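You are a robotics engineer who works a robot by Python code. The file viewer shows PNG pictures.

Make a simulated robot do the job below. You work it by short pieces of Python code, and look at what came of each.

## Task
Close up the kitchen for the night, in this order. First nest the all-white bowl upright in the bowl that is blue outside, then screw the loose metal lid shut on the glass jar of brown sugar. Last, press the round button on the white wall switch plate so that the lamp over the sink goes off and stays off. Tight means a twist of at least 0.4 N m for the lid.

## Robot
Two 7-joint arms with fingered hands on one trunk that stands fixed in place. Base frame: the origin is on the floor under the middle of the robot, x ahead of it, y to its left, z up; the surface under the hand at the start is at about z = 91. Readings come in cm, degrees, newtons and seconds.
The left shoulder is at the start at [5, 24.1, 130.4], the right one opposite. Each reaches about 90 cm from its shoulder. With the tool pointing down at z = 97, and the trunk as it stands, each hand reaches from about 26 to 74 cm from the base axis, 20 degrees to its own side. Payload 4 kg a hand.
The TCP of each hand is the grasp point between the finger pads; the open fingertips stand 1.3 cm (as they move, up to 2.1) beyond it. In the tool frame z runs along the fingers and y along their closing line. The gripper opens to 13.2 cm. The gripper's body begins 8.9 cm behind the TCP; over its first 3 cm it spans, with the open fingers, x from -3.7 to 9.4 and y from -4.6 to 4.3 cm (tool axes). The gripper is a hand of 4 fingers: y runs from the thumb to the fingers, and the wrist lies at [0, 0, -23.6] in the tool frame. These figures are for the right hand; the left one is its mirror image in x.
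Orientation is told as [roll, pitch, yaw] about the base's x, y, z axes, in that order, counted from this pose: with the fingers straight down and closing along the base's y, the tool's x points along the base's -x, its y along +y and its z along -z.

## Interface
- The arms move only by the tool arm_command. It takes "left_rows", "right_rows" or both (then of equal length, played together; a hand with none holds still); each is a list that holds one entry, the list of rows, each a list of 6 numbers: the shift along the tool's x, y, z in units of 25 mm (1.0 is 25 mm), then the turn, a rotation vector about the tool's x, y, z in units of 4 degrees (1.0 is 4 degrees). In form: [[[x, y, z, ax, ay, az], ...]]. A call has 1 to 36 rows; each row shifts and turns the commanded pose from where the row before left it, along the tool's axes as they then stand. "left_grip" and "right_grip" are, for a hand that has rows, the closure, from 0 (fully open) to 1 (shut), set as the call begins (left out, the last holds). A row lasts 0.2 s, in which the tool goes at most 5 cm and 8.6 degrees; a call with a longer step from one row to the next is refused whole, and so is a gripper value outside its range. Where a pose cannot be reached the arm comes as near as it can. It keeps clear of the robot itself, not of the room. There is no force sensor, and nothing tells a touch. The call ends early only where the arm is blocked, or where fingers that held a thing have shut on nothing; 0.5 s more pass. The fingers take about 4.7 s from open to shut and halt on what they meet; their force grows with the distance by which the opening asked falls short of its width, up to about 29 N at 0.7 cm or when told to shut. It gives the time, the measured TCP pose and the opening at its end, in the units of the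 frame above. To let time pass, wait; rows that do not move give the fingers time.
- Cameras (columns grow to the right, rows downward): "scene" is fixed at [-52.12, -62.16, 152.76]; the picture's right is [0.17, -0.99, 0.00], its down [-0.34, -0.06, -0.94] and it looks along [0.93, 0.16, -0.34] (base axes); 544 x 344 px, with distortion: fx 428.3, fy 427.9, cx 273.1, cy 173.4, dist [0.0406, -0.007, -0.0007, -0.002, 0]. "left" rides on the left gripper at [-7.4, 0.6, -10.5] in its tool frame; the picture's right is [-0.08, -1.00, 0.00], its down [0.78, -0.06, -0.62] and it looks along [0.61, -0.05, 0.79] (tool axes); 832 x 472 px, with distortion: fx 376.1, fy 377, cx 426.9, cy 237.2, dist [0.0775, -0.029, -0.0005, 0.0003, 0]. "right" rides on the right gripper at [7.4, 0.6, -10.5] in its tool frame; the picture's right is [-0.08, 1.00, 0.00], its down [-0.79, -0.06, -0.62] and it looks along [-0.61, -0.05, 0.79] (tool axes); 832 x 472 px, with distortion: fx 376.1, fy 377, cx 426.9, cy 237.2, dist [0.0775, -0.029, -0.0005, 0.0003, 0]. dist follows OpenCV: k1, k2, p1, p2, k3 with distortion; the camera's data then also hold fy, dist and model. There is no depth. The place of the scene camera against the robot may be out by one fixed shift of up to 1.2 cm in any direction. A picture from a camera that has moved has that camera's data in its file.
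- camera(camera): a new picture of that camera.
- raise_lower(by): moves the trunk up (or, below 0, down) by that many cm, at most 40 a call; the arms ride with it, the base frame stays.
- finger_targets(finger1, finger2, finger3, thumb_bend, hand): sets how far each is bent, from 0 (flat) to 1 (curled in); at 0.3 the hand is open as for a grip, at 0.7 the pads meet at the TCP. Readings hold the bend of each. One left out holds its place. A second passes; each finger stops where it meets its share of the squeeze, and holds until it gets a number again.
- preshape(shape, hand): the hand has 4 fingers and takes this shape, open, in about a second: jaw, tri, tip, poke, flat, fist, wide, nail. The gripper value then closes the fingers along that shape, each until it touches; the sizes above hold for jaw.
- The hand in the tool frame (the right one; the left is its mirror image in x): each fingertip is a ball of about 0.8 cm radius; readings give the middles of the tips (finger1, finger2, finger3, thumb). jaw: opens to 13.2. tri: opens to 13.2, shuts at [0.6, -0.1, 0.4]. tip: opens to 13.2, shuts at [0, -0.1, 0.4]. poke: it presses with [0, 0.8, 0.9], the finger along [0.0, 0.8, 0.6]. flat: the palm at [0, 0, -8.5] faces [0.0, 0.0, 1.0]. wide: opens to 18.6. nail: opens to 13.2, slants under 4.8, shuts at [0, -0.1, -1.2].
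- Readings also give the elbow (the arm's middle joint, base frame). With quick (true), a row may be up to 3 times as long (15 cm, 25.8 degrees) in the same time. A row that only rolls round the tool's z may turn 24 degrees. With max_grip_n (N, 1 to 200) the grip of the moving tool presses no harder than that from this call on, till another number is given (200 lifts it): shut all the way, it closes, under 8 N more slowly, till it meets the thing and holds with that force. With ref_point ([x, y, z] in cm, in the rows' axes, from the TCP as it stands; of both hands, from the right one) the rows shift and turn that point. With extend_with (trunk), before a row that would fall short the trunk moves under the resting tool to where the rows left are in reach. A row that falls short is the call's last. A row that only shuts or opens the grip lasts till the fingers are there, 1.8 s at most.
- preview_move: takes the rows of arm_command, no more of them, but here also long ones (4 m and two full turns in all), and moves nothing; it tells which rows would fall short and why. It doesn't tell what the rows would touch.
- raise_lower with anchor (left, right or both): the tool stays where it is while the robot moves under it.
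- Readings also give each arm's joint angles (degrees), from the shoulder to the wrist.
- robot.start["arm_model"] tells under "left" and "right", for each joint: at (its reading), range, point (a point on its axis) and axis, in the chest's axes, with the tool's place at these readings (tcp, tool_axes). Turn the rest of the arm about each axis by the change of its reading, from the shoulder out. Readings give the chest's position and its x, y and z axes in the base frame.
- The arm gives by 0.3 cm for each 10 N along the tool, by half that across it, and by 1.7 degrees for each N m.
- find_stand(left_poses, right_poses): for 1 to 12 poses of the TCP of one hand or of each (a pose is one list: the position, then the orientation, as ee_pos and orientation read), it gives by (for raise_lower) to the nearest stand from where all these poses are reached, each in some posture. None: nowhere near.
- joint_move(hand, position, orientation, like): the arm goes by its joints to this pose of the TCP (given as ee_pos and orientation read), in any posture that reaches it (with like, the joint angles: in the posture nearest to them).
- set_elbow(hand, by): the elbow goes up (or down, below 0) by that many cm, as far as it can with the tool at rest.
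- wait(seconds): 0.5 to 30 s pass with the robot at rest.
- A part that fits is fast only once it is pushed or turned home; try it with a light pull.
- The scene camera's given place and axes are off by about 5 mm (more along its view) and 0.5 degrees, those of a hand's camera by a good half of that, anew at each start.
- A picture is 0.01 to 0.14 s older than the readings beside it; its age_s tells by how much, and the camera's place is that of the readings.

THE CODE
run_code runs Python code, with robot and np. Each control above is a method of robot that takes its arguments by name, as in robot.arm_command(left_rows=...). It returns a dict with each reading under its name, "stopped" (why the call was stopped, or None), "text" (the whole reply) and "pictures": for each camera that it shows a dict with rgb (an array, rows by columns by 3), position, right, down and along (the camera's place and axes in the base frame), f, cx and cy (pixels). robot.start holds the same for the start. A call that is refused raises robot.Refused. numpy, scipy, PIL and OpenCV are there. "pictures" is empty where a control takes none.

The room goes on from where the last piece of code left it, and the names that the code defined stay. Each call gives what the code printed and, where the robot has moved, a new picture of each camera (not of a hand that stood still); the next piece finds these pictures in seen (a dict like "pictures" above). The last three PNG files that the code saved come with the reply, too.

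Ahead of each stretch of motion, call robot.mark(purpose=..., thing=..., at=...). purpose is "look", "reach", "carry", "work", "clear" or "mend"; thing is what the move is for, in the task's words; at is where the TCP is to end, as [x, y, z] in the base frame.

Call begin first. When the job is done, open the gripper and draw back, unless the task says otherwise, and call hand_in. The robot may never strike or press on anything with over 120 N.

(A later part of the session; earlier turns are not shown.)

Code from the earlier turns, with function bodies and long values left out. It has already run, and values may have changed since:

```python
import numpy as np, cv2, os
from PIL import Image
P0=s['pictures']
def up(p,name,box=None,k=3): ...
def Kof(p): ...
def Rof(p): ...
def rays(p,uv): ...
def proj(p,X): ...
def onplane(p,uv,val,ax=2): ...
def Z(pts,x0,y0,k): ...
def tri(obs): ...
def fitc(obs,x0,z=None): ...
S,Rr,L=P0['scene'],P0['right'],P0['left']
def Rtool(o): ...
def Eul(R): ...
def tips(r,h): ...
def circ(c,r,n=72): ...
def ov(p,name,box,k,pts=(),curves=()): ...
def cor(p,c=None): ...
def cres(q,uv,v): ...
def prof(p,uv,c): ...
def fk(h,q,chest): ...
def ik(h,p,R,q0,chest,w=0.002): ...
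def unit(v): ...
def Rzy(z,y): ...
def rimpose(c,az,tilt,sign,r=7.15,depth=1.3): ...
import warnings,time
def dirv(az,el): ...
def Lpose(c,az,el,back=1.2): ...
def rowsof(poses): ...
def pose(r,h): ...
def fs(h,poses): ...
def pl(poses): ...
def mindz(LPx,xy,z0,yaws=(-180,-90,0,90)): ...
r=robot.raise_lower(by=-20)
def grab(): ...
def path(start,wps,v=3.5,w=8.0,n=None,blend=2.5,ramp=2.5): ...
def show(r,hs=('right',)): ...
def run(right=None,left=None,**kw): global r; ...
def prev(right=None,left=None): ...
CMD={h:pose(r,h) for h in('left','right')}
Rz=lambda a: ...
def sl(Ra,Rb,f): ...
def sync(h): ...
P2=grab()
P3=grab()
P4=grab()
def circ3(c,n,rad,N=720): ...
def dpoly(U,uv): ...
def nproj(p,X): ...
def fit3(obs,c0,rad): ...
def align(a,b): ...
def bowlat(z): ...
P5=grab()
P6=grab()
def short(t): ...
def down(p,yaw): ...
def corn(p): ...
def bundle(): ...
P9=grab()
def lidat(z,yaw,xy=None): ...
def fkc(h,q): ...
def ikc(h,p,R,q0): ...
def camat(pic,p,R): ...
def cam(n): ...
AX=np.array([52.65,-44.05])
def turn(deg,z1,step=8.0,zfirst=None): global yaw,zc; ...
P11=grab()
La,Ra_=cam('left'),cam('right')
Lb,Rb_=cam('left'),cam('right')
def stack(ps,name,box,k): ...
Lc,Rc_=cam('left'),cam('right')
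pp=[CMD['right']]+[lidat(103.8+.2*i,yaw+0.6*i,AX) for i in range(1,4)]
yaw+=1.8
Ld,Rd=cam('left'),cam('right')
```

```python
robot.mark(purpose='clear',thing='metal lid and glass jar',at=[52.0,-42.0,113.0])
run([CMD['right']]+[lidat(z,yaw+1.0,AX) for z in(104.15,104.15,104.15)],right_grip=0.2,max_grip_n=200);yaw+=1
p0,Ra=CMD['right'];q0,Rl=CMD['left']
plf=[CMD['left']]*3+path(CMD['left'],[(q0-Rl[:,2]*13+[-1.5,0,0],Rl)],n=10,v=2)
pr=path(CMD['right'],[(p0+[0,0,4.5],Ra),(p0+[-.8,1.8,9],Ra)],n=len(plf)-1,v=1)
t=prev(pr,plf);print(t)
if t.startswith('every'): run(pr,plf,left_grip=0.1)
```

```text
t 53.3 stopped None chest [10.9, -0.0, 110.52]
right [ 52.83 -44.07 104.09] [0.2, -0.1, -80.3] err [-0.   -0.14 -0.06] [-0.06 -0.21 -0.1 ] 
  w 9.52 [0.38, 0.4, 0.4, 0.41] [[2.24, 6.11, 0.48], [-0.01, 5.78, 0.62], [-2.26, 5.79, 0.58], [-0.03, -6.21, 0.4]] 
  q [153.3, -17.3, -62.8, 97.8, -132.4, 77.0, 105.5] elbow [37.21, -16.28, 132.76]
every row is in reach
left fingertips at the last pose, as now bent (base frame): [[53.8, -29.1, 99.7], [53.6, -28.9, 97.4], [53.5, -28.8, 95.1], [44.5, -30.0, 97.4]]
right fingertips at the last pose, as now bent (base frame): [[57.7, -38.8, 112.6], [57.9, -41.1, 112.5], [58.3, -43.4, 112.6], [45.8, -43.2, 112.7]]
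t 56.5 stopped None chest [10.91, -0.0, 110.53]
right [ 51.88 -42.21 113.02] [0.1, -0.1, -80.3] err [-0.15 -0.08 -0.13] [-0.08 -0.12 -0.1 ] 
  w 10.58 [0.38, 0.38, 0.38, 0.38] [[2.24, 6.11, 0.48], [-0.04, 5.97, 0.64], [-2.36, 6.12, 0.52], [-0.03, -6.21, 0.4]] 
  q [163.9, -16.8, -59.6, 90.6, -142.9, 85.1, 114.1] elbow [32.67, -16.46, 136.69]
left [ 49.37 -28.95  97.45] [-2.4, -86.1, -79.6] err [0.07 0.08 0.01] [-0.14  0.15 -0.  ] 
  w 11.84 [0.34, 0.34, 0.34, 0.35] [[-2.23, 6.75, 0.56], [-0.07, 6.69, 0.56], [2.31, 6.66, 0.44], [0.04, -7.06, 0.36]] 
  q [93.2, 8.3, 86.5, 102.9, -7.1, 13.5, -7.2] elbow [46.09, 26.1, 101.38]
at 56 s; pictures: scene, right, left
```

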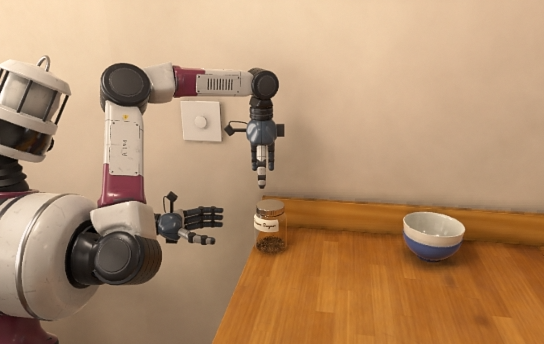

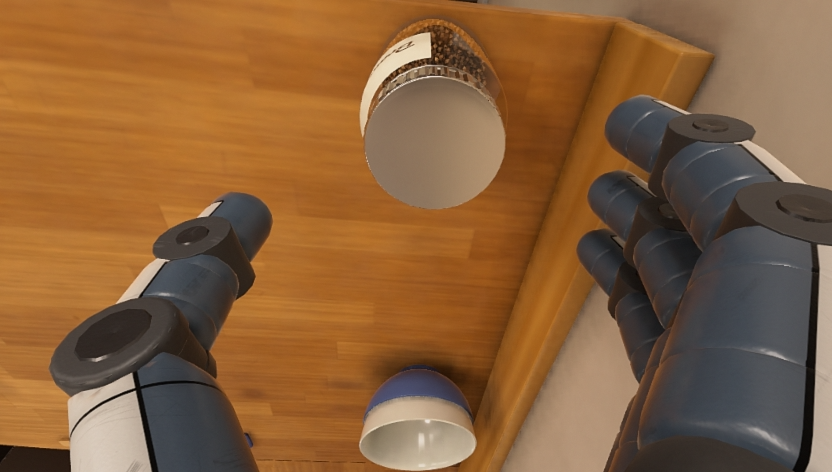

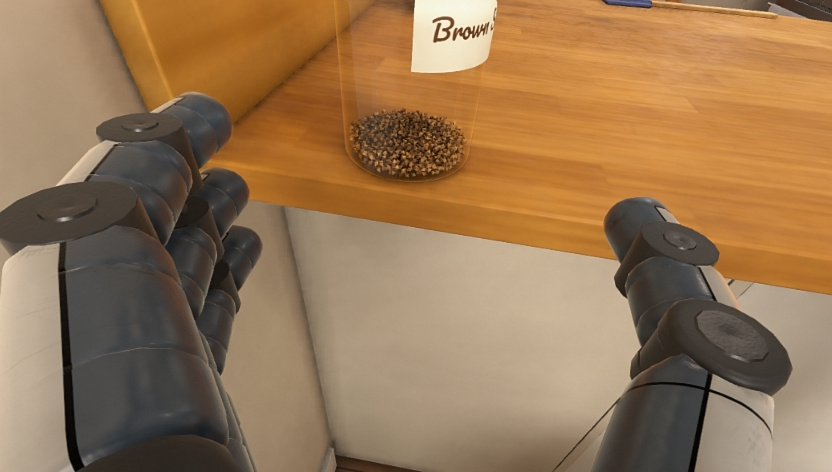

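```python
P12=grab()
btS=Z([(428,445)],170,90,14);plS=Z([(145,155),(690,170),(720,720),(190,695)],170,90,14)
for x in(65.5,66,66.5): print(onplane(cor(S),btS,x,0),onplane(cor(S),plS,x+.5,0).mean(0))
robot.mark(purpose='reach',thing='round button on the white wall switch plate',at=[64.7,-21.0,123.1])
r=robot.preshape(shape='poke',hand='right');show(r)
up(cam('scene'),'a.png',(215,110,315,210),9)
```

```text
[[ 65.5  -21.25 123.4 ]] [ 66.   -21.23 123.4 ]
[[ 66.   -21.07 123.28]] [ 66.5  -21.06 123.28]
[[ 66.5  -20.89 123.15]] [ 67.   -20.88 123.15]
t 58.1 stopped None chest [10.89, -0.0, 110.54]
right [ 51.86 -42.22 113.02] [0.1, -0.1, -80.3] err [-0.17 -0.09 -0.13] [-0.08 -0.12 -0.1 ] 
  w 0.01 [0.81, 0.78, 0.81, 0.87] [[2.26, 0.86, -3.2], [0.1, 1.25, -2.94], [-2.24, 0.92, -3.2], [-0.03, -0.09, 0.4]] 
  q [163.9, -16.8, -59.6, 90.6, -142.9, 85.1, 114.1] elbow [32.67, -16.46, 136.69]
at 58 s; pictures: scene, right, a.png
```

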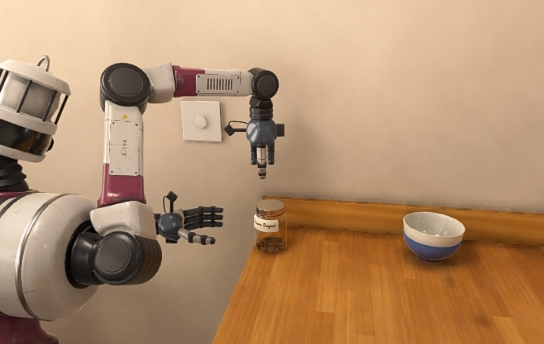

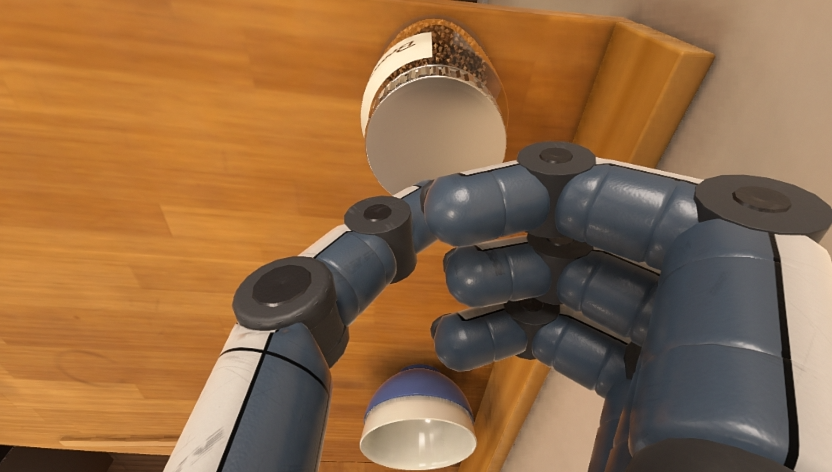

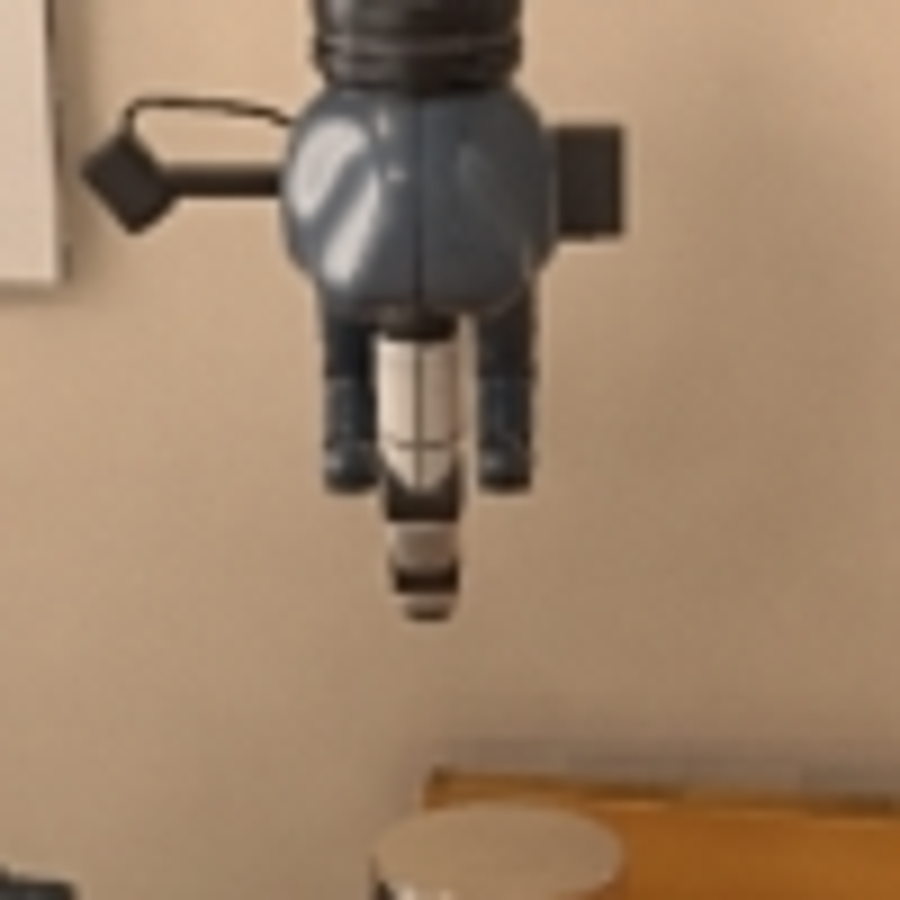

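```python
BT=np.array([66,-21.07,123.28]);tb=np.array([-.03,-.09,.4])
def pokeat(x,az,el=-18,yz=None):
    yz=BT[1:] if yz is None else yz
    R=Rzy(dirv(az,el),[0,0,1]);return np.array([x,yz[0],yz[1]])-R@tb,R
for az in(5,15,25,32):
  for el in(-10,-18):
    pp=path(CMD['right'],[pokeat(59.5,az,el)],v=2.4,w=7,ramp=3)
    n0=len(pp)-1
    pp+=[pokeat(x,az,el) for x in(62,64,66,62,57)]
    q=np.array(r['right_joint angles'])
    for p,R in pp[:n0+1]: q,e=ikc('right',p,R,q)
    print(az,el,n0,prev(pp).split('\n')[0],q.round(0),fkc('right',q)[2][3])
```

```text
5 -10 15 right hand would fall short: row 2, 3, 4, 5, 6, 7, 8, 9, 10, 11, 12, 13, 14 (row 2: the arm would meet the robot's body; short by 0.8 cm and 3.0 degrees; another posture of the arm reaches the last pose; with extend_with the robot looks for a place from which the rows are in reach) [170. -23. -40. 137. -39.  90.  48.] [ 29.85 -12.52 137.53]
5 -18 14 right hand would fall short: row 2, 3, 4, 5, 6, 7, 8, 9, 10, 11, 12, 13 (row 2: the arm would meet the robot's body; short by 0.8 cm and 2.0 degrees; another posture of the arm reaches the last pose; with extend_with the robot looks for a place from which the rows are in reach) [170. -23. -49. 128. -56.  85.  62.] [ 29.63 -12.82 137.79]
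15 -10 15 right hand would fall short: row 2, 3, 4, 5, 6, 7, 8, 9, 10, 11, 12, 13, 14 (row 2: the arm would meet the robot's body; short by 0.7 cm and 2.0 degrees; another posture of the arm reaches the last pose; with extend_with the robot looks for a place from which the rows are in reach) [170. -23. -47. 132. -51.  93.  55.] [ 29.68 -12.75 137.73]
15 -18 14 right hand would fall short: row 2, 3, 4, 5, 6, 7, 8, 9, 10, 11, 12, 13 (row 2: the arm would meet the robot's body; short by 0.8 cm and 2.0 degrees; another posture of the arm reaches the last pose; with extend_with the robot looks for a place from which the rows are in reach) [170. -23. -52. 124. -64.  90.  66.] [ 29.53 -12.92 137.89]
25 -10 15 right hand would fall short: row 3, 4, 5, 6, 7, 8, 9, 10, 11, 12, 13, 14, 20 (row 3: the arm would meet the robot's body; short by 0.8 cm and 3.0 degrees; another posture of the arm reaches the last pose; with extend_with the robot looks for a place from which the rows are in reach) [170. -23. -50. 127. -59.  97.  58.] [ 29.59 -12.86 137.83]
25 -18 14 right hand would fall short: row 3, 4, 5, 6, 7, 8, 9, 10, 11, 12, 13, 19 (row 3: the arm would meet the robot's body; short by 1.4 cm and 4.0 degrees; another posture of the arm reaches the last pose; with extend_with the robot looks for a place from which the rows are in reach) [170. -23. -54. 120. -69.  94.  67.] [ 29.48 -12.97 137.94]
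32 -10 15 right hand would fall short: row 3, 4, 5, 6, 7, 8, 9, 10, 11, 12, 13, 14, 20 (row 3: the arm would meet the robot's body; short by 0.7 cm and 2.0 degrees; another posture of the arm reaches the last pose; with extend_with the robot looks for a place from which the rows are in reach) [170. -23. -51. 125. -63. 100.  60.] [ 29.55 -12.9  137.87]
32 -18 14 right hand would fall short: row 3, 4, 5, 6, 7, 8, 9, 10, 11, 12, 13, 14, 19 (row 3: the arm would meet the robot's body; short by 0.7 cm and 2.0 degrees; another posture of the arm reaches the last pose; with extend_with the robot looks for a place from which the rows are in reach) [170. -23. -54. 118. -72.  98.  67.] [ 29.46 -12.98 137.96]
at 58 s; pictures: scene
```

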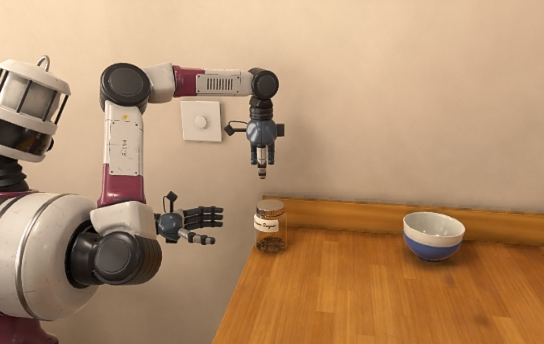

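```python
def pokeR(roll,alpha=18,beta=0):
    # roll 0: tool y up; roll 90: tool y to the right
    c_,s_=np.cos(np.radians(roll)),np.sin(np.radians(roll));y=np.array([0,-s_,c_]);x=np.cross(y,[1,0,0])
    z=unit(np.array([1.,0,0])-y*np.tan(np.radians(alpha))+x*np.tan(np.radians(beta)))
    return Rzy(z,y)
def pk(x,R,yz=None):
    yz=BT[1:] if yz is None else yz
    return np.array([x,yz[0],yz[1]])-R@tb,R
t0=time.time();good=[]
for roll in(0,45,90):
  for beta in(0,15):
    R=pokeR(roll,18,beta)
    for via,f in(([55,-40,114],.6),([56,-38,115],.8),([56,-34,116],.8),([57,-32,116],1.),([56,-42,113],.9)):
        pp=path(CMD['right'],[(np.array(via,float),sl(CMD['right'][1],R,f)),pk(60.5,R)],v=2.0,w=7,ramp=3,blend=5)
        n0=len(pp)-1
        t=prev(pp+[pk(x,R) for x in(63,66,62,58)]).split('\n')[0]
        print(roll,beta,via,f,n0,t[:150])
print(time.time()-t0)
```

```text
0 0 [55, -40, 114] 0.6 21 right hand would fall short: row 4, 5, 6, 7, 8, 9, 10, 11, 12, 13, 14, 15, 16, 17, 18, 19, 20, 25 (row 4: the arm would meet the robot's body; short b
0 0 [56, -38, 115] 0.8 22 right hand would fall short: row 4, 5, 6, 7, 8, 9, 10, 11, 12, 13, 14, 15, 16, 17, 18, 19, 20, 21, 26 (row 4: the arm would meet the robot's body; sho
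0 0 [56, -34, 116] 0.8 20 right hand would fall short: row 4, 5, 6, 7, 8, 9, 10, 11, 12, 13, 14, 15, 16, 17, 18, 19, 24 (row 4: the arm would meet the robot's body; short by 1.
0 0 [57, -32, 116] 1.0 21 right hand would fall short: row 4, 5, 6, 7, 8, 9, 10, 11, 12, 13, 14, 15, 16, 17, 18, 19, 20, 25 (row 4: the arm would meet the robot's body; short b
0 0 [56, -42, 113] 0.9 25 right hand would fall short: row 4, 5, 6, 7, 8, 9, 10, 11, 12, 13, 14, 15, 16, 17, 18, 19, 20, 21, 22, 23, 24, 29 (row 4: the arm would meet the robot
0 15 [55, -40, 114] 0.6 21 right hand would fall short: row 5, 6, 7, 8, 9, 10, 11, 12, 13, 14, 15, 16, 17, 18, 19, 20, 25 (row 5: the arm would meet the robot's body; short by 0
0 15 [56, -38, 115] 0.8 21 right hand would fall short: row 4, 5, 6, 7, 8, 9, 10, 11, 12, 13, 14, 15, 16, 17, 18, 19, 20, 21, 25 (row 4: the arm would meet the robot's body; sho
0 15 [56, -34, 116] 0.8 20 right hand would fall short: row 4, 5, 6, 7, 8, 9, 10, 11, 12, 13, 14, 15, 16, 17, 18, 19, 24 (row 4: the arm would meet the robot's body; short by 1.
0 15 [57, -32, 116] 1.0 21 right hand would fall short: row 4, 5, 6, 7, 8, 9, 10, 11, 12, 13, 14, 15, 16, 17, 18, 19, 20, 25 (row 4: the arm would meet the robot's body; short b
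0 15 [56, -42, 113] 0.9 25 right hand would fall short: row 5, 6, 7, 8, 9, 10, 11, 12, 13, 14, 15, 16, 17, 18, 19, 20, 21, 22, 23, 24, 29 (row 5: the arm would meet the robot's 
45 0 [55, -40, 114] 0.6 22 right hand would fall short: row 10, 11, 12, 13, 14, 15, 16, 17, 18, 19, 20, 21, 26 (row 10: the arm would meet the robot's body; short by 1.1 cm and 
45 0 [56, -38, 115] 0.8 23 right hand would fall short: row 10, 11, 12, 13, 14, 15, 16, 17, 18, 19, 20, 21, 22, 27 (row 10: the arm would meet the robot's body; short by 0.7 cm 
45 0 [56, -34, 116] 0.8 21 right hand would fall short: row 6, 7, 8, 9, 10, 11, 12, 13, 14, 15, 16, 17, 18, 19, 20, 21, 25 (row 6: the arm would meet the robot's body; short by 
45 0 [57, -32, 116] 1.0 23 right hand would fall short: row 6, 7, 8, 9, 10, 11, 12, 13, 14, 15, 16, 17, 18, 19, 20, 21, 22, 27 (row 6: the arm would meet the robot's body; short
45 0 [56, -42, 113] 0.9 27 right hand would fall short: row 16, 17, 18, 19, 20, 21, 22, 23, 24, 25, 26, 31 (row 16: the arm would meet the robot's body; short by 0.8 cm and 1.0 
45 15 [55, -40, 114] 0.6 22 right hand would fall short: row 13, 14, 15, 16, 17, 18, 19, 20, 21, 26 (row 13: the arm would meet the robot's body; short by 2.0 cm and 4.0 degrees;
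45 15 [56, -38, 115] 0.8 24 right hand would fall short: row 16, 17, 18, 19, 20, 21, 22, 23, 28 (row 16: the arm would meet the robot's body; short by 1.9 cm and 2.0 degrees; ano
45 15 [56, -34, 116] 0.8 22 right hand would fall short: row 9, 10, 11, 12, 13, 14, 15, 16, 17, 18, 19, 20, 21, 26 (row 9: the arm would meet the robot's body; short by 0.6 cm an
45 15 [57, -32, 116] 1.0 23 right hand would fall short: row 15, 16, 17, 18, 19, 20, 21, 22, 27 (row 15: the arm would meet the robot's body; short by 0.8 cm and 2.0 degrees; ano
45 15 [56, -42, 113] 0.9 27 right hand would fall short: row 20, 21, 22, 23, 24, 25, 26, 31 (row 20: the arm would meet the robot's body; short by 2.0 cm and 1.0 degrees; another
90 0 [55, -40, 114] 0.6 24 right hand would fall short: row 16, 17, 18, 19, 20, 21, 22, 23, 28 (row 16: the arm would meet the robot's body; short by 0.5 cm and 1.0 degrees; ano
90 0 [56, -38, 115] 0.8 26 right hand would fall short: row 19, 20, 21, 22, 23, 24, 25, 30 (row 19: the arm would meet the robot's body; short by 2.0 cm and 2.0 degrees; another
90 0 [56, -34, 116] 0.8 24 right hand would fall short: row 16, 17, 18, 19, 20, 21, 22, 23, 28 (row 16: the arm would meet the robot's body; short by 0.9 cm and 2.0 degrees; ano
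90 0 [57, -32, 116] 1.0 27 right hand would fall short: row 19, 20, 21, 22, 23, 24, 25, 26, 31 (row 19: the arm would meet the robot's body; short by 1.3 cm and 3.0 degrees; ano
90 0 [56, -42, 113] 0.9 30 right hand would fall short: row 23, 24, 25, 26, 27, 28, 29, 30, 34 (row 23: the arm would meet the robot's body; short by 2.0 cm and 1.0 degrees; ano
90 15 [55, -40, 114] 0.6 25 right hand would fall short: row 19, 20, 21, 22, 23, 24, 29 (row 19: the arm would meet the robot's body; short by 1.6 cm and 4.0 degrees; the last po
90 15 [56, -38, 115] 0.8 27 right hand would fall short: row 21, 22, 23, 24, 25, 26, 31 (row 21: the arm would meet the robot's body; short by 0.6 cm and 1.0 degrees; the last po
90 15 [56, -34, 116] 0.8 25 right hand would fall short: row 19, 20, 21, 22, 23, 24, 29 (row 19: the arm would meet the robot's body; short by 0.9 cm and 1.0 degrees; the last po
90 15 [57, -32, 116] 1.0 28 right hand would fall short: row 23, 24, 25, 26, 27, 32 (row 23: the arm would meet the robot's body; short by 1.9 cm and 0.0 degrees; the last pose i
90 15 [56, -42, 113] 0.9 31 right hand would fall short: row 26, 27, 28, 29, 30, 35 (row 26: the arm would meet the robot's body; short by 2.0 cm and 1.0 degrees; the last pose i
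23.684677362442017
at 58 s; pictures: scene
```

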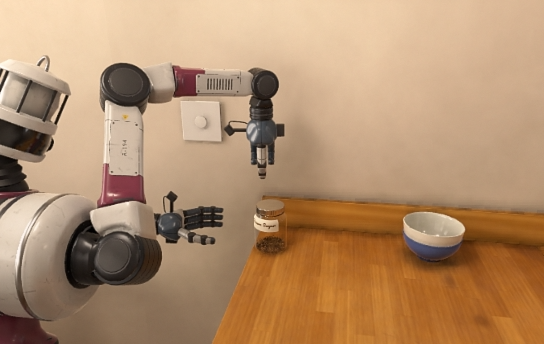

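```python
t0=time.time();good=[]
for roll in(60,90,110):
  for alpha in(20,28):
    R=pokeR(roll,alpha,0)
    for via,f in((None,0),([58,-35,117],.75),([60,-32,118],.9)):
        w=[pk(62,R)] if via is None else [(np.array(via,float),sl(CMD['right'][1],R,f)),pk(62,R)]
        pp=path(CMD['right'],w,v=2.0,w=7,ramp=3,blend=5)
        n0=len(pp)-1
        t=prev(pp+[pk(x,R) for x in(64,66,62,61,60,59)]).split('\n')[0]
        print(roll,alpha,via,f,n0,t[:210])
print(time.time()-t0)
```

```text
60 20 None 0 17 right hand would fall short: row 5, 6, 7, 8, 9, 10, 11, 12, 13, 14, 15, 16, 21, 22, 23 (row 5: the arm would meet the robot's body; short by 0.7 cm and 3.0 degrees; another posture of the arm reaches the last p
60 20 [58, -35, 117] 0.75 21 right hand would fall short: row 10, 11, 12, 13, 14, 15, 16, 17, 18, 19, 20, 21, 25, 26, 27 (row 10: the arm would meet the robot's body; short by 0.5 cm and 3.0 degrees; another posture of the arm reaches the 
60 20 [60, -32, 118] 0.9 22 right hand would fall short: row 9, 10, 11, 12, 13, 14, 15, 16, 17, 18, 19, 20, 21, 26, 27, 28 (row 9: the arm would meet the robot's body; short by 0.6 cm and 4.0 degrees; another posture of the arm reaches th
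60 28 None 0 16 right hand would fall short: row 6, 7, 8, 9, 10, 11, 12, 13, 14, 15, 20, 21, 22 (row 6: the arm would meet the robot's body; short by 1.9 cm and 7.0 degrees; another posture of the arm reaches the last pose; wi
60 28 [58, -35, 117] 0.75 21 right hand would fall short: row 12, 13, 14, 15, 16, 17, 18, 19, 20, 25, 26, 27 (row 12: the arm would meet the robot's body; short by 1.3 cm and 4.0 degrees; another posture of the arm reaches the last pose; w
60 28 [60, -32, 118] 0.9 21 right hand would fall short: row 11, 12, 13, 14, 15, 16, 17, 18, 19, 20, 25, 26, 27 (row 11: the arm would meet the robot's body; short by 0.5 cm and 3.0 degrees; another posture of the arm reaches the last pos
90 20 None 0 20 right hand would fall short: row 10, 11, 12, 13, 14, 15, 16, 17, 18, 19, 24, 25, 26 (row 10: the arm would meet the robot's body; short by 1.4 cm and 6.0 degrees; another posture of the arm reaches the last pos
90 20 [58, -35, 117] 0.75 24 right hand would fall short: row 17, 18, 19, 20, 21, 22, 23, 28, 29, 30 (row 17: the arm would meet the robot's body; short by 1.9 cm and 4.0 degrees; another posture of the arm reaches the last pose; with exte
90 20 [60, -32, 118] 0.9 24 right hand would fall short: row 17, 18, 19, 20, 21, 22, 23, 28, 29, 30 (row 17: the arm would meet the robot's body; short by 1.4 cm and 4.0 degrees; another posture of the arm reaches the last pose; with exte
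90 28 None 0 19 right hand would fall short: row 11, 12, 13, 14, 15, 16, 17, 18, 23, 24, 25 (row 11: the arm would meet the robot's body; short by 0.8 cm and 4.0 degrees; another posture of the arm reaches the last pose; with 
90 28 [58, -35, 117] 0.75 23 right hand would fall short: row 17, 18, 19, 20, 21, 22, 27, 28, 29 (row 17: the arm would meet the robot's body; short by 0.7 cm and 1.0 degrees; another posture of the arm reaches the last pose; with extend_w
90 28 [60, -32, 118] 0.9 24 right hand would fall short: row 18, 19, 20, 21, 22, 23, 28, 29, 30 (row 18: the arm would meet the robot's body; short by 0.7 cm and 1.0 degrees; another posture of the arm reaches the last pose; with extend_w
110 20 None 0 22 right hand would fall short: row 14, 15, 16, 17, 18, 19, 20, 21, 25, 26, 27, 28 (row 14: the arm would meet the robot's body; short by 1.4 cm and 7.0 degrees; another posture of the arm reaches the last pose; w
110 20 [58, -35, 117] 0.75 25 right hand would fall short: row 19, 20, 21, 22, 23, 24, 29, 30, 31 (row 19: the arm would meet the robot's body; short by 1.1 cm and 2.0 degrees; another posture of the arm reaches the last pose; with extend_w
110 20 [60, -32, 118] 0.9 26 right hand would fall short: row 20, 21, 22, 23, 24, 25, 26, 30, 31, 32 (row 20: the arm would meet the robot's body; short by 1.0 cm and 2.0 degrees; another posture of the arm reaches the last pose; with exte
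110 28 None 0 22 right hand would fall short: row 16, 17, 18, 19, 20, 21, 26, 27, 28 (row 16: the arm would meet the robot's body; short by 1.4 cm and 7.0 degrees; another posture of the arm reaches the last pose; with extend_w
110 28 [58, -35, 117] 0.75 25 right hand would fall short: row 21, 22, 23, 24, 29, 30, 31 (row 21: the arm would meet the robot's body; short by 2.0 cm and 4.0 degrees; another posture of the arm reaches the last pose; with extend_with the 
110 28 [60, -32, 118] 0.9 26 right hand would fall short: row 22, 23, 24, 25, 30, 31, 32 (row 22: the arm would meet the robot's body; short by 2.0 cm and 2.0 degrees; another posture of the arm reaches the last pose; with extend_with the 
13.60252857208252
at 58 s; pictures: scene
```

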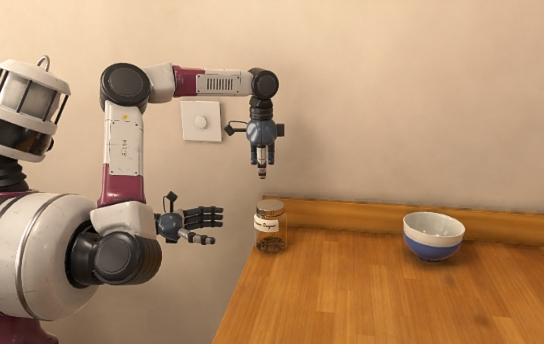

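```python
t0=time.time()
for roll in(-90,-120,-150):
  for alpha in(18,26):
   for beta in(0,):
    R=pokeR(roll,alpha,beta)
    for via,f in((None,0),([58,-22,110],.7)):
        w=[pk(60,R)] if via is None else [(np.array(via,float),sl(CMD['left'][1],R,f)),pk(60,R)]
        pp=path(CMD['left'],w,v=2.4,w=7,ramp=3,blend=5)
        n0=len(pp)-1
        t=prev(left=pp+[pk(x,R) for x in(63,66,62,60,57)]).split('\n')[0]
        print(roll,alpha,via,f,n0,t[:260],pk(60,R)[0]-23.6*R[:,2])
R=pokeR(90,24,0)
print(prev([CMD['right'],pk(61,R)]));print(fs('right',[pk(x,R) for x in(56,61,66)]))
```

```text
-90 18 None 0 16 every row is in reach [ 37.2  -13.57 123.25]
-90 18 [58, -22, 110] 0.7 16 every row is in reach [ 37.2  -13.57 123.25]
-90 26 None 0 16 every row is in reach [ 38.47 -10.47 123.25]
-90 26 [58, -22, 110] 0.7 16 every row is in reach [ 38.47 -10.47 123.25]
-120 18 None 0 16 every row is in reach [ 37.2  -14.59 119.5 ]
-120 18 [58, -22, 110] 0.7 16 every row is in reach [ 37.2  -14.59 119.5 ]
-120 26 None 0 16 every row is in reach [ 38.47 -11.9  117.95]
-120 26 [58, -22, 110] 0.7 16 every row is in reach [ 38.47 -11.9  117.95]
-150 18 None 0 16 every row is in reach [ 37.2  -17.34 116.77]
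-150 18 [58, -22, 110] 0.7 18 every row is in reach [ 37.2  -17.34 116.77]
-150 26 None 0 15 every row is in reach [ 38.47 -15.8  114.08]
-150 26 [58, -22, 110] 0.7 17 every row is in reach [ 38.47 -15.8  114.08]
right hand would fall short: row 1 (row 1: the arm would meet the robot's body; short by 12.7 cm and 58.0 degrees; another posture of the arm reaches the last pose; with extend_with the robot looks for a place from which the rows are in reach)
right fingertips at the last pose, as now bent (base frame): [[58.1, -23.5, 125.6], [58.5, -23.7, 123.3], [58.1, -23.5, 121.0], [61.0, -21.2, 123.3]]
-10.0
at 58 s; pictures: scene
```

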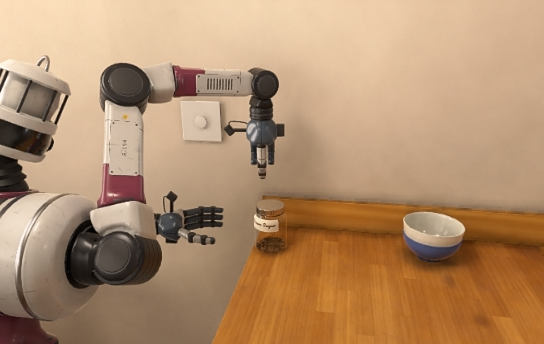

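```python
RP=pokeR(-115,22,0)
robot.mark(purpose='reach',thing='round button on the white wall switch plate',at=[float(x) for x in pk(64.8,RP)[0]])
r=robot.preshape(shape='poke',hand='left');show(r,['left'])
sync('left')
pp=path(CMD['left'],[pk(58,RP)],v=2.6,w=7,ramp=3)
t=prev(left=pp);print(t)
if t.startswith('every'): run(left=pp)
```

```text
t 59.7 stopped None chest [10.89, -0.0, 110.54]
left [ 49.3  -29.04  97.43] [-2.4, -86.1, -79.7] err [ 0.   -0.01 -0.01] [-0.14  0.15 -0.1 ] 
  w 0.0 [0.81, 0.78, 0.81, 0.87] [[-2.34, 0.87, -3.19], [-0.06, 1.25, -2.8], [2.33, 0.89, -3.15], [-0.05, 0.01, 0.41]] 
  q [93.2, 8.3, 86.5, 102.9, -7.1, 13.5, -7.2] elbow [45.98, 26.2, 101.07]
sync left [ 49.33 -28.98  97.42] [ -0.21 -85.99 -81.79] was [ 49.3  -29.03  97.44] [ -0.   -85.99 -81.99]
every row is in reach
left fingertips at the last pose, as now bent (base frame): [[55.0, -18.1, 124.4], [55.5, -18.9, 122.2], [55.0, -20.0, 120.3], [58.0, -21.0, 123.3]]
t 62.9 stopped None chest [10.95, 0.01, 110.47]
left [ 57.69 -20.84 123.23] [-111.5, -65.1, 89.3] err [0.03 0.03 0.08] [ 0.1   0.21 -0.25] 
  w 0.0 [0.8, 0.8, 0.81, 0.34] [[-2.21, 1.16, -3.29], [0.07, 1.23, -3.32], [2.34, 1.1, -3.25], [0.03, 0.0, 0.32]] 
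  q [98.7, -12.2, 112.9, 106.2, -12.6, 91.3, -3.4] elbow [45.49, 14.14, 105.98]
at 63 s; pictures: scene, left
```

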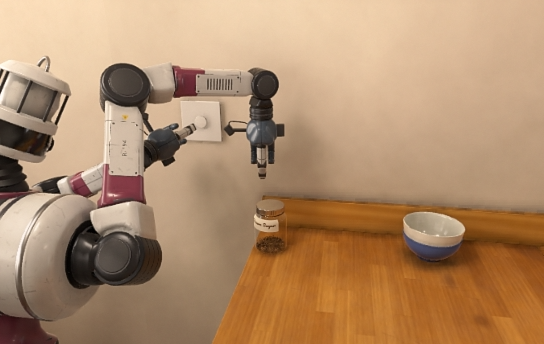

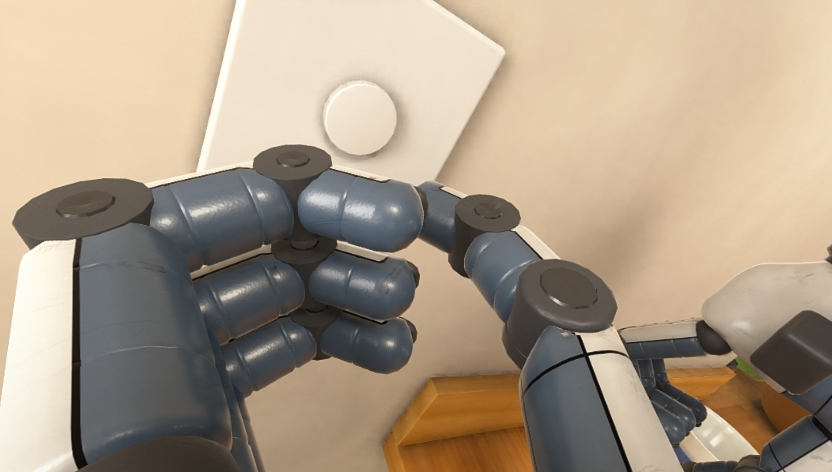

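```python
P13=grab();L13=P13['left']
up(L13,'a.png',(300,20,520,190),6)
up(P13['scene'],'b.png',(130,85,240,175),10)
print(tri([(cor(S),btS),(cor(L13),[(362,120.5)])]),tri([(cor(S),plS[1:2]),(cor(L13),[(504,51)])]))
print(tips(r,'left'))
def bright(p): 
    a=np.asarray(p['rgb'],float);return a[20:180,330:530].mean((0,1)),a[280:340,300:530].mean((0,1)),a[10:50,100:250].mean((0,1))
for P in(P0,P12,P13): print(bright(P['scene']))
```

```text
(array([ 66.51, -20.88, 123.08]), [np.float64(0.0680640095502491), np.float64(0.06806400955025915)]) (array([ 67.06, -26.74, 128.98]), [np.float64(0.050984066142991925), np.float64(0.050984066142997275)])
[[ 55.09 -17.8  124.27]
 [ 55.08 -18.7  122.17]
 [ 55.08 -19.78 120.18]
 [ 57.99 -20.96 123.25]]
(array([195.61, 163.31, 132.62]), array([172.35, 109.72,  50.56]), array([214.24, 186.03, 156.8 ]))
(array([209.43, 176.16, 143.89]), array([179.09, 109.15,  43.67]), array([237.46, 207.1 , 172.01]))
(array([207.43, 174.33, 142.17]), array([178.08, 108.44,  43.28]), array([237.57, 207.21, 172.22]))
at 63 s; pictures: a.png, b.png
```

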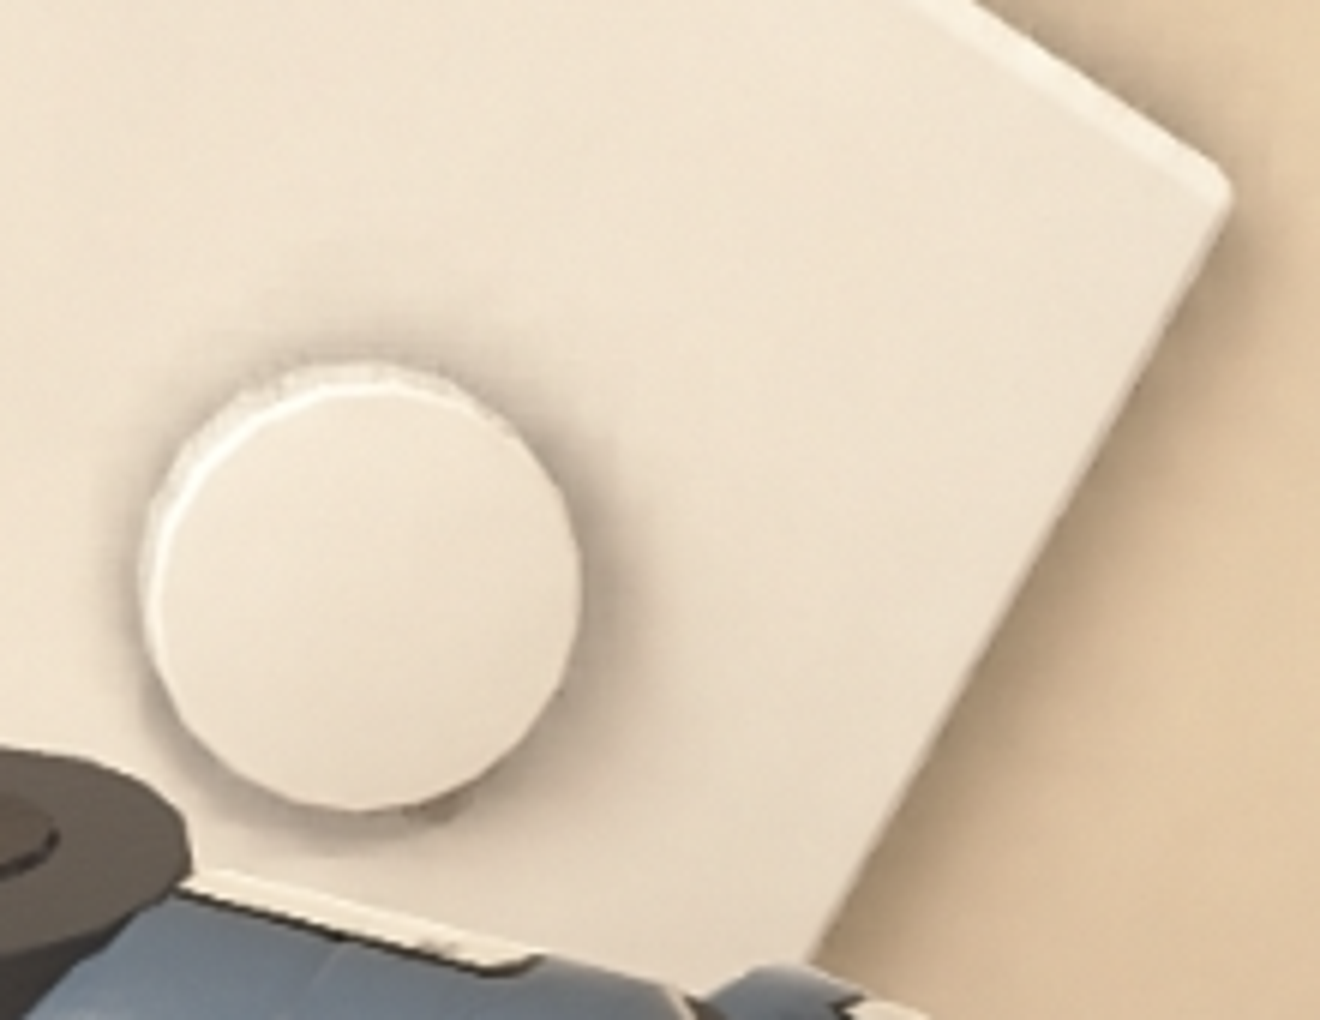

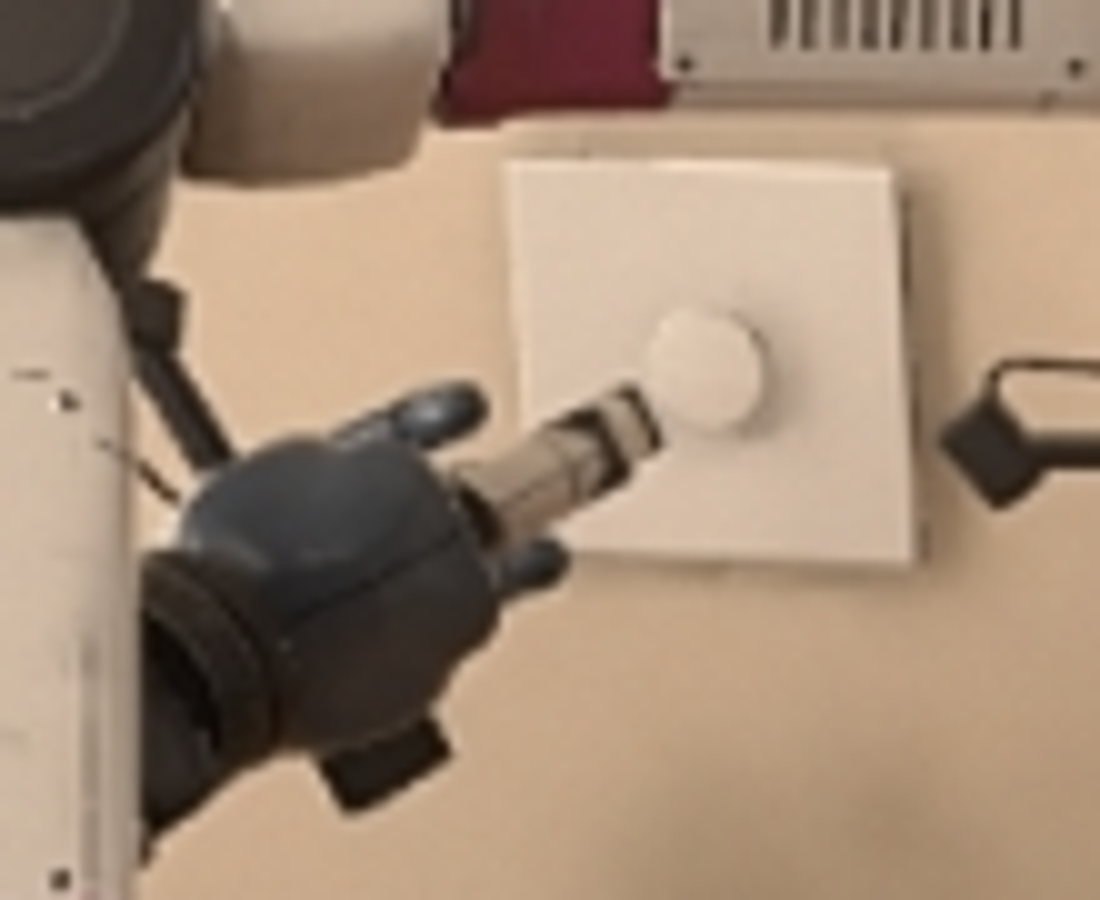

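```python
BT=np.array([66.5,-20.92,123.08]);tb=np.array([0,0,.36])
xs=[58.5,59.7,61.2,62.7,63.9,64.7,65.2,65.6,65.9,66.15]
pp=[CMD['left']]+[pk(x,RP) for x in xs]
robot.mark(purpose='work',thing='round button on the white wall switch plate',at=[float(x) for x in pp[-1][0]])
run(left=pp);print(tips(r,'left'));print(bright(cam('scene')))
```

```text
t 65.4 stopped None chest [10.74, 0.04, 110.56]
left [ 65.17 -20.95 123.13] [-112.0, -65.2, 89.5] err [-0.65 -0.15  0.11] [ 0.2 -0.  -0.5] 
  w 0.0 [0.8, 0.8, 0.81, 0.35] [[-2.21, 1.16, -3.29], [0.07, 1.23, -3.32], [2.34, 1.1, -3.25], [0.06, 0.18, 0.28]] 
  q [98.5, -9.1, 114.2, 95.6, -11.3, 77.5, -1.7] elbow [45.85, 15.95, 105.68]
[[ 62.58 -17.91 124.17]
 [ 62.57 -18.79 122.07]
 [ 62.58 -19.88 120.07]
 [ 65.5  -20.92 123.05]]
(array([207.08, 174.15, 142.08]), array([177.25, 108.15,  43.33]), array([237.42, 207.11, 172.1 ]))
at 65 s; pictures: scene, left
```

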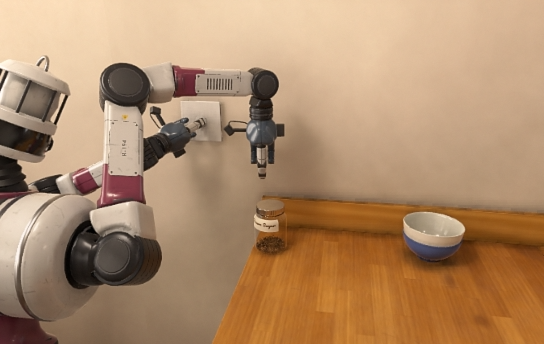

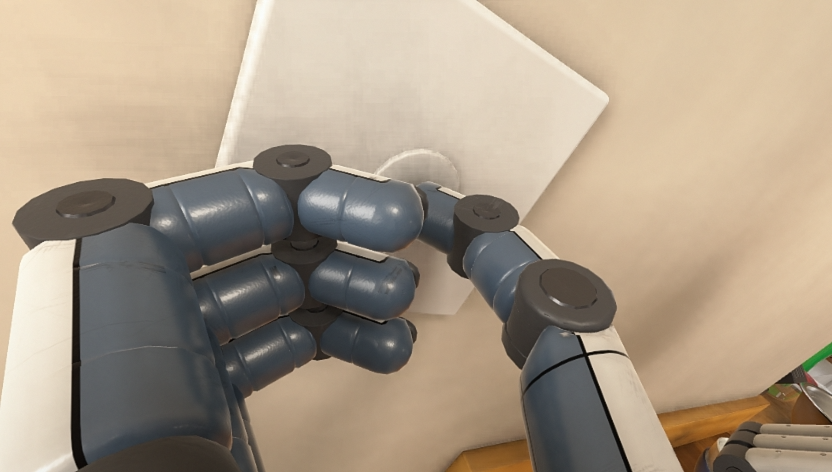

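```python
P14=grab()
up(P14['left'],'a.png',(360,120,500,220),8)
def dimg(a,b,name,g=12):
    d=cv2.GaussianBlur(np.asarray(b['rgb'],np.float32)-np.asarray(a['rgb'],np.float32),(0,0),1.2)
    Image.fromarray(np.clip(128+g*d,0,255).astype(np.uint8)).resize((d.shape[1]*2,d.shape[0]*2)).save(name)
dimg(P13['scene'],P14['scene'],'b.png')
Rn=cam('right')
stack([P12['right'],Rn],'c.png',(0,0,832,472),1.3)
```

```text
at 65 s; pictures: a.png, b.png, c.png
```

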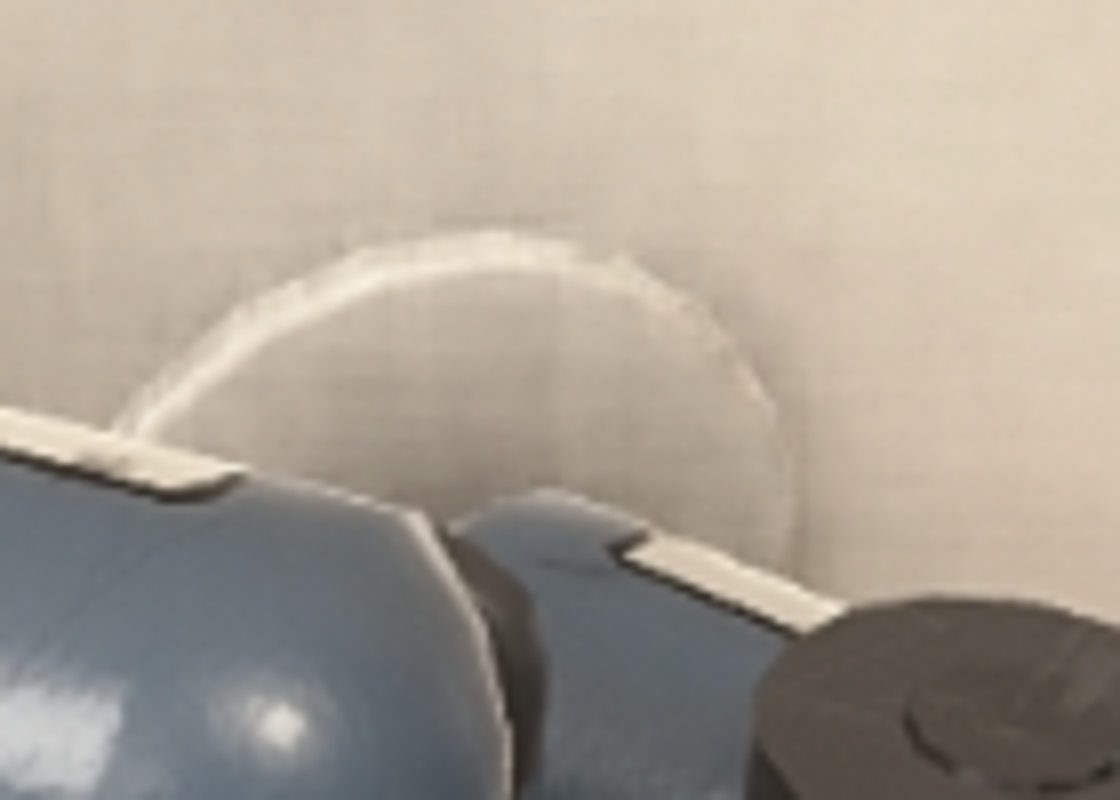

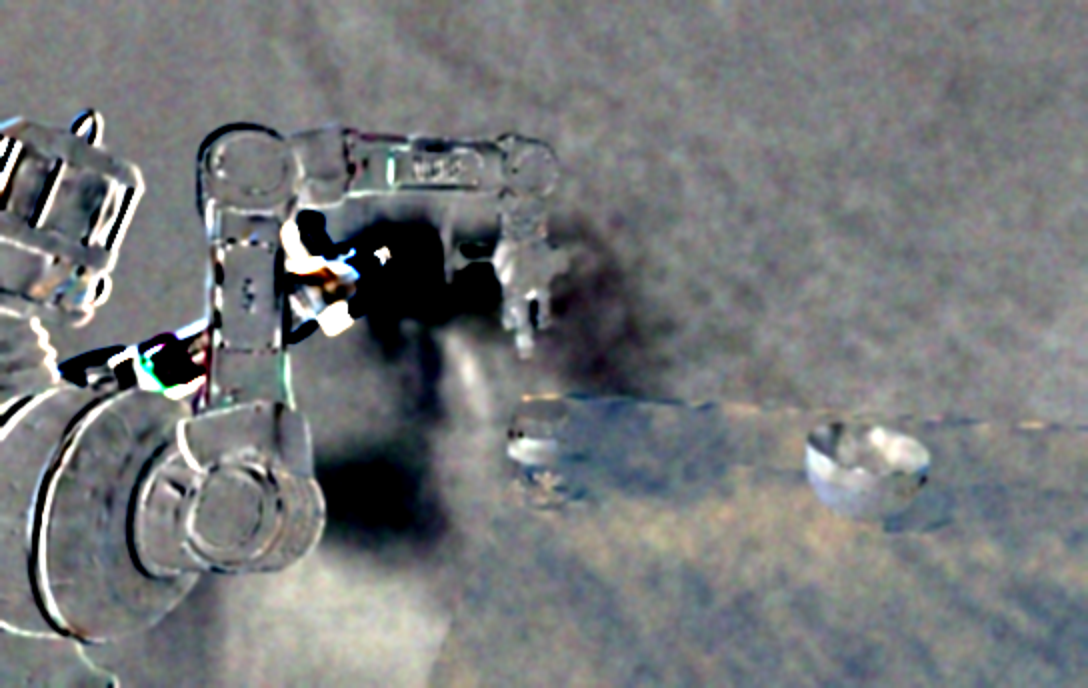

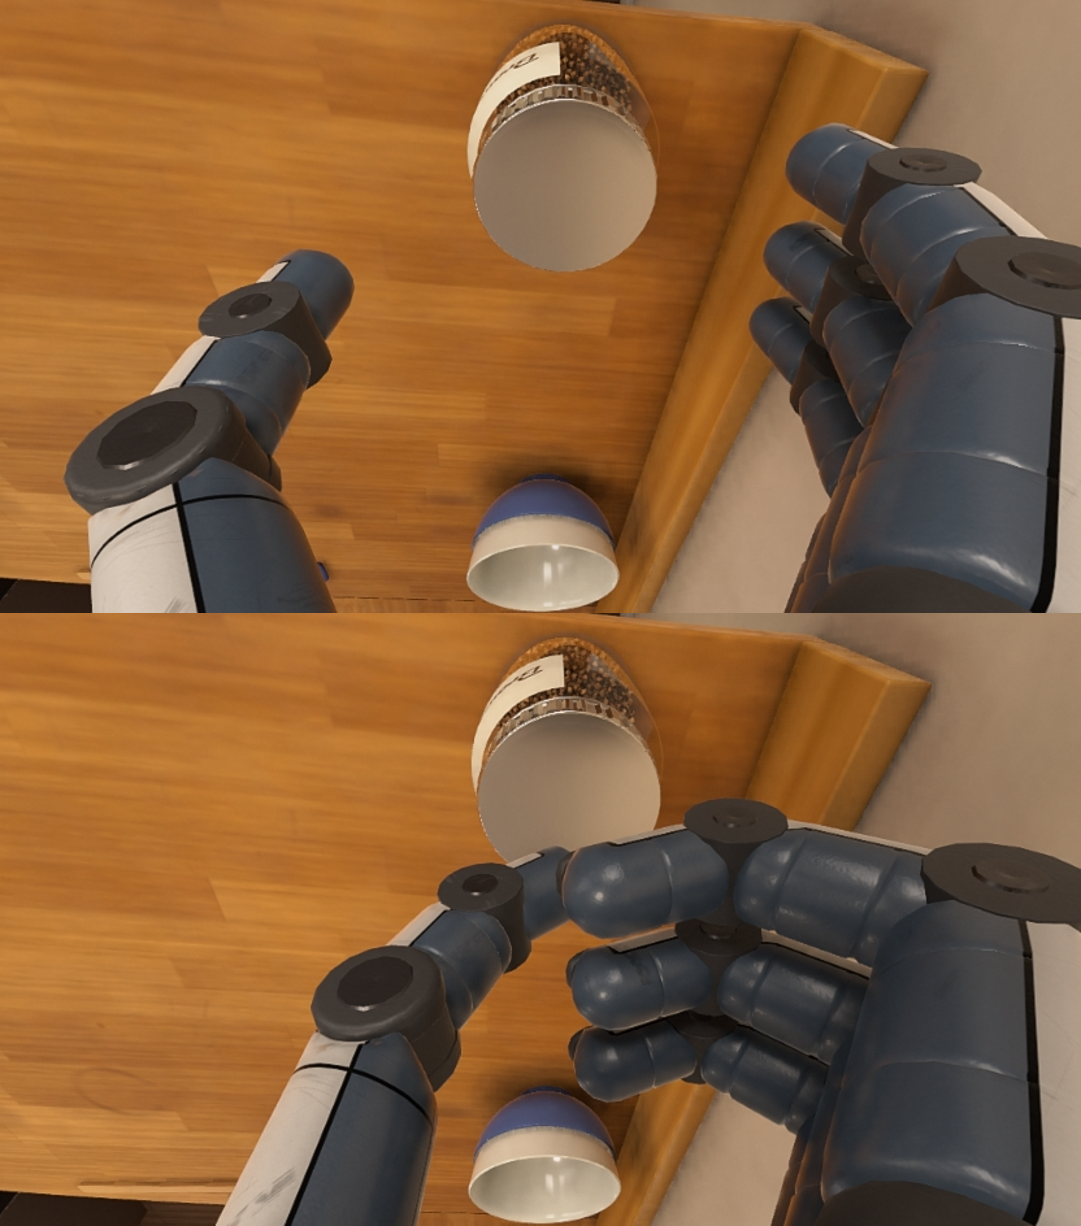

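```python
def side(items,name):
    ims=[np.array(Image.fromarray(np.asarray(p['rgb']).astype(np.uint8)).crop(b).resize((int((b[2]-b[0])*k),int((b[3]-b[1])*k)),Image.BICUBIC)) for p,b,k in items]
    h=max(i.shape[0] for i in ims);Image.fromarray(np.hstack([np.pad(i,((0,h-i.shape[0]),(0,6),(0,0))) for i in ims])).save(name)
side([(P2['right'],(740,100,832,472),3),(P3['right'],(720,100,832,472),3),(P4['right'],(700,100,832,472),3),(P5['right'],(700,100,832,472),3),(P6['right'],(760,100,832,472),3)],'a.png')
side([(P12['scene'],(395,200,475,270),6),(P13['scene'],(395,200,475,270),6),(P14['scene'],(395,200,475,270),6)],'b.png')
side([(P13['left'],(690,320,832,472),5),(P14['left'],(690,320,832,472),5)],'c.png')
for p,uv in((P4['right'],(810,350)),(P4['right'],(810,290)),(P5['right'],(800,350)),(P14['left'],(822,375))):
    print(p['position'],rays(cor(p),[uv]),onplane(cor(p),[uv],95))
```

```text
[ 32.6  -67.75 117.49] [[ 0.26 -0.96 -0.06]] [[ 129.36 -426.81   95.  ]]
[ 32.6  -67.75 117.49] [[ 0.34 -0.93 -0.12]] [[  99.23 -248.22   95.  ]]
[ 48.66 -73.18 109.75] [[ 0.25 -0.97  0.05]] [[-32.67 237.91  95.  ]]
[ 55.61 -13.77 127.98] [[ 0.08 -0.98 -0.16]] [[  71.96 -215.22   95.  ]]
at 65 s; pictures: a.png, b.png, c.png
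```

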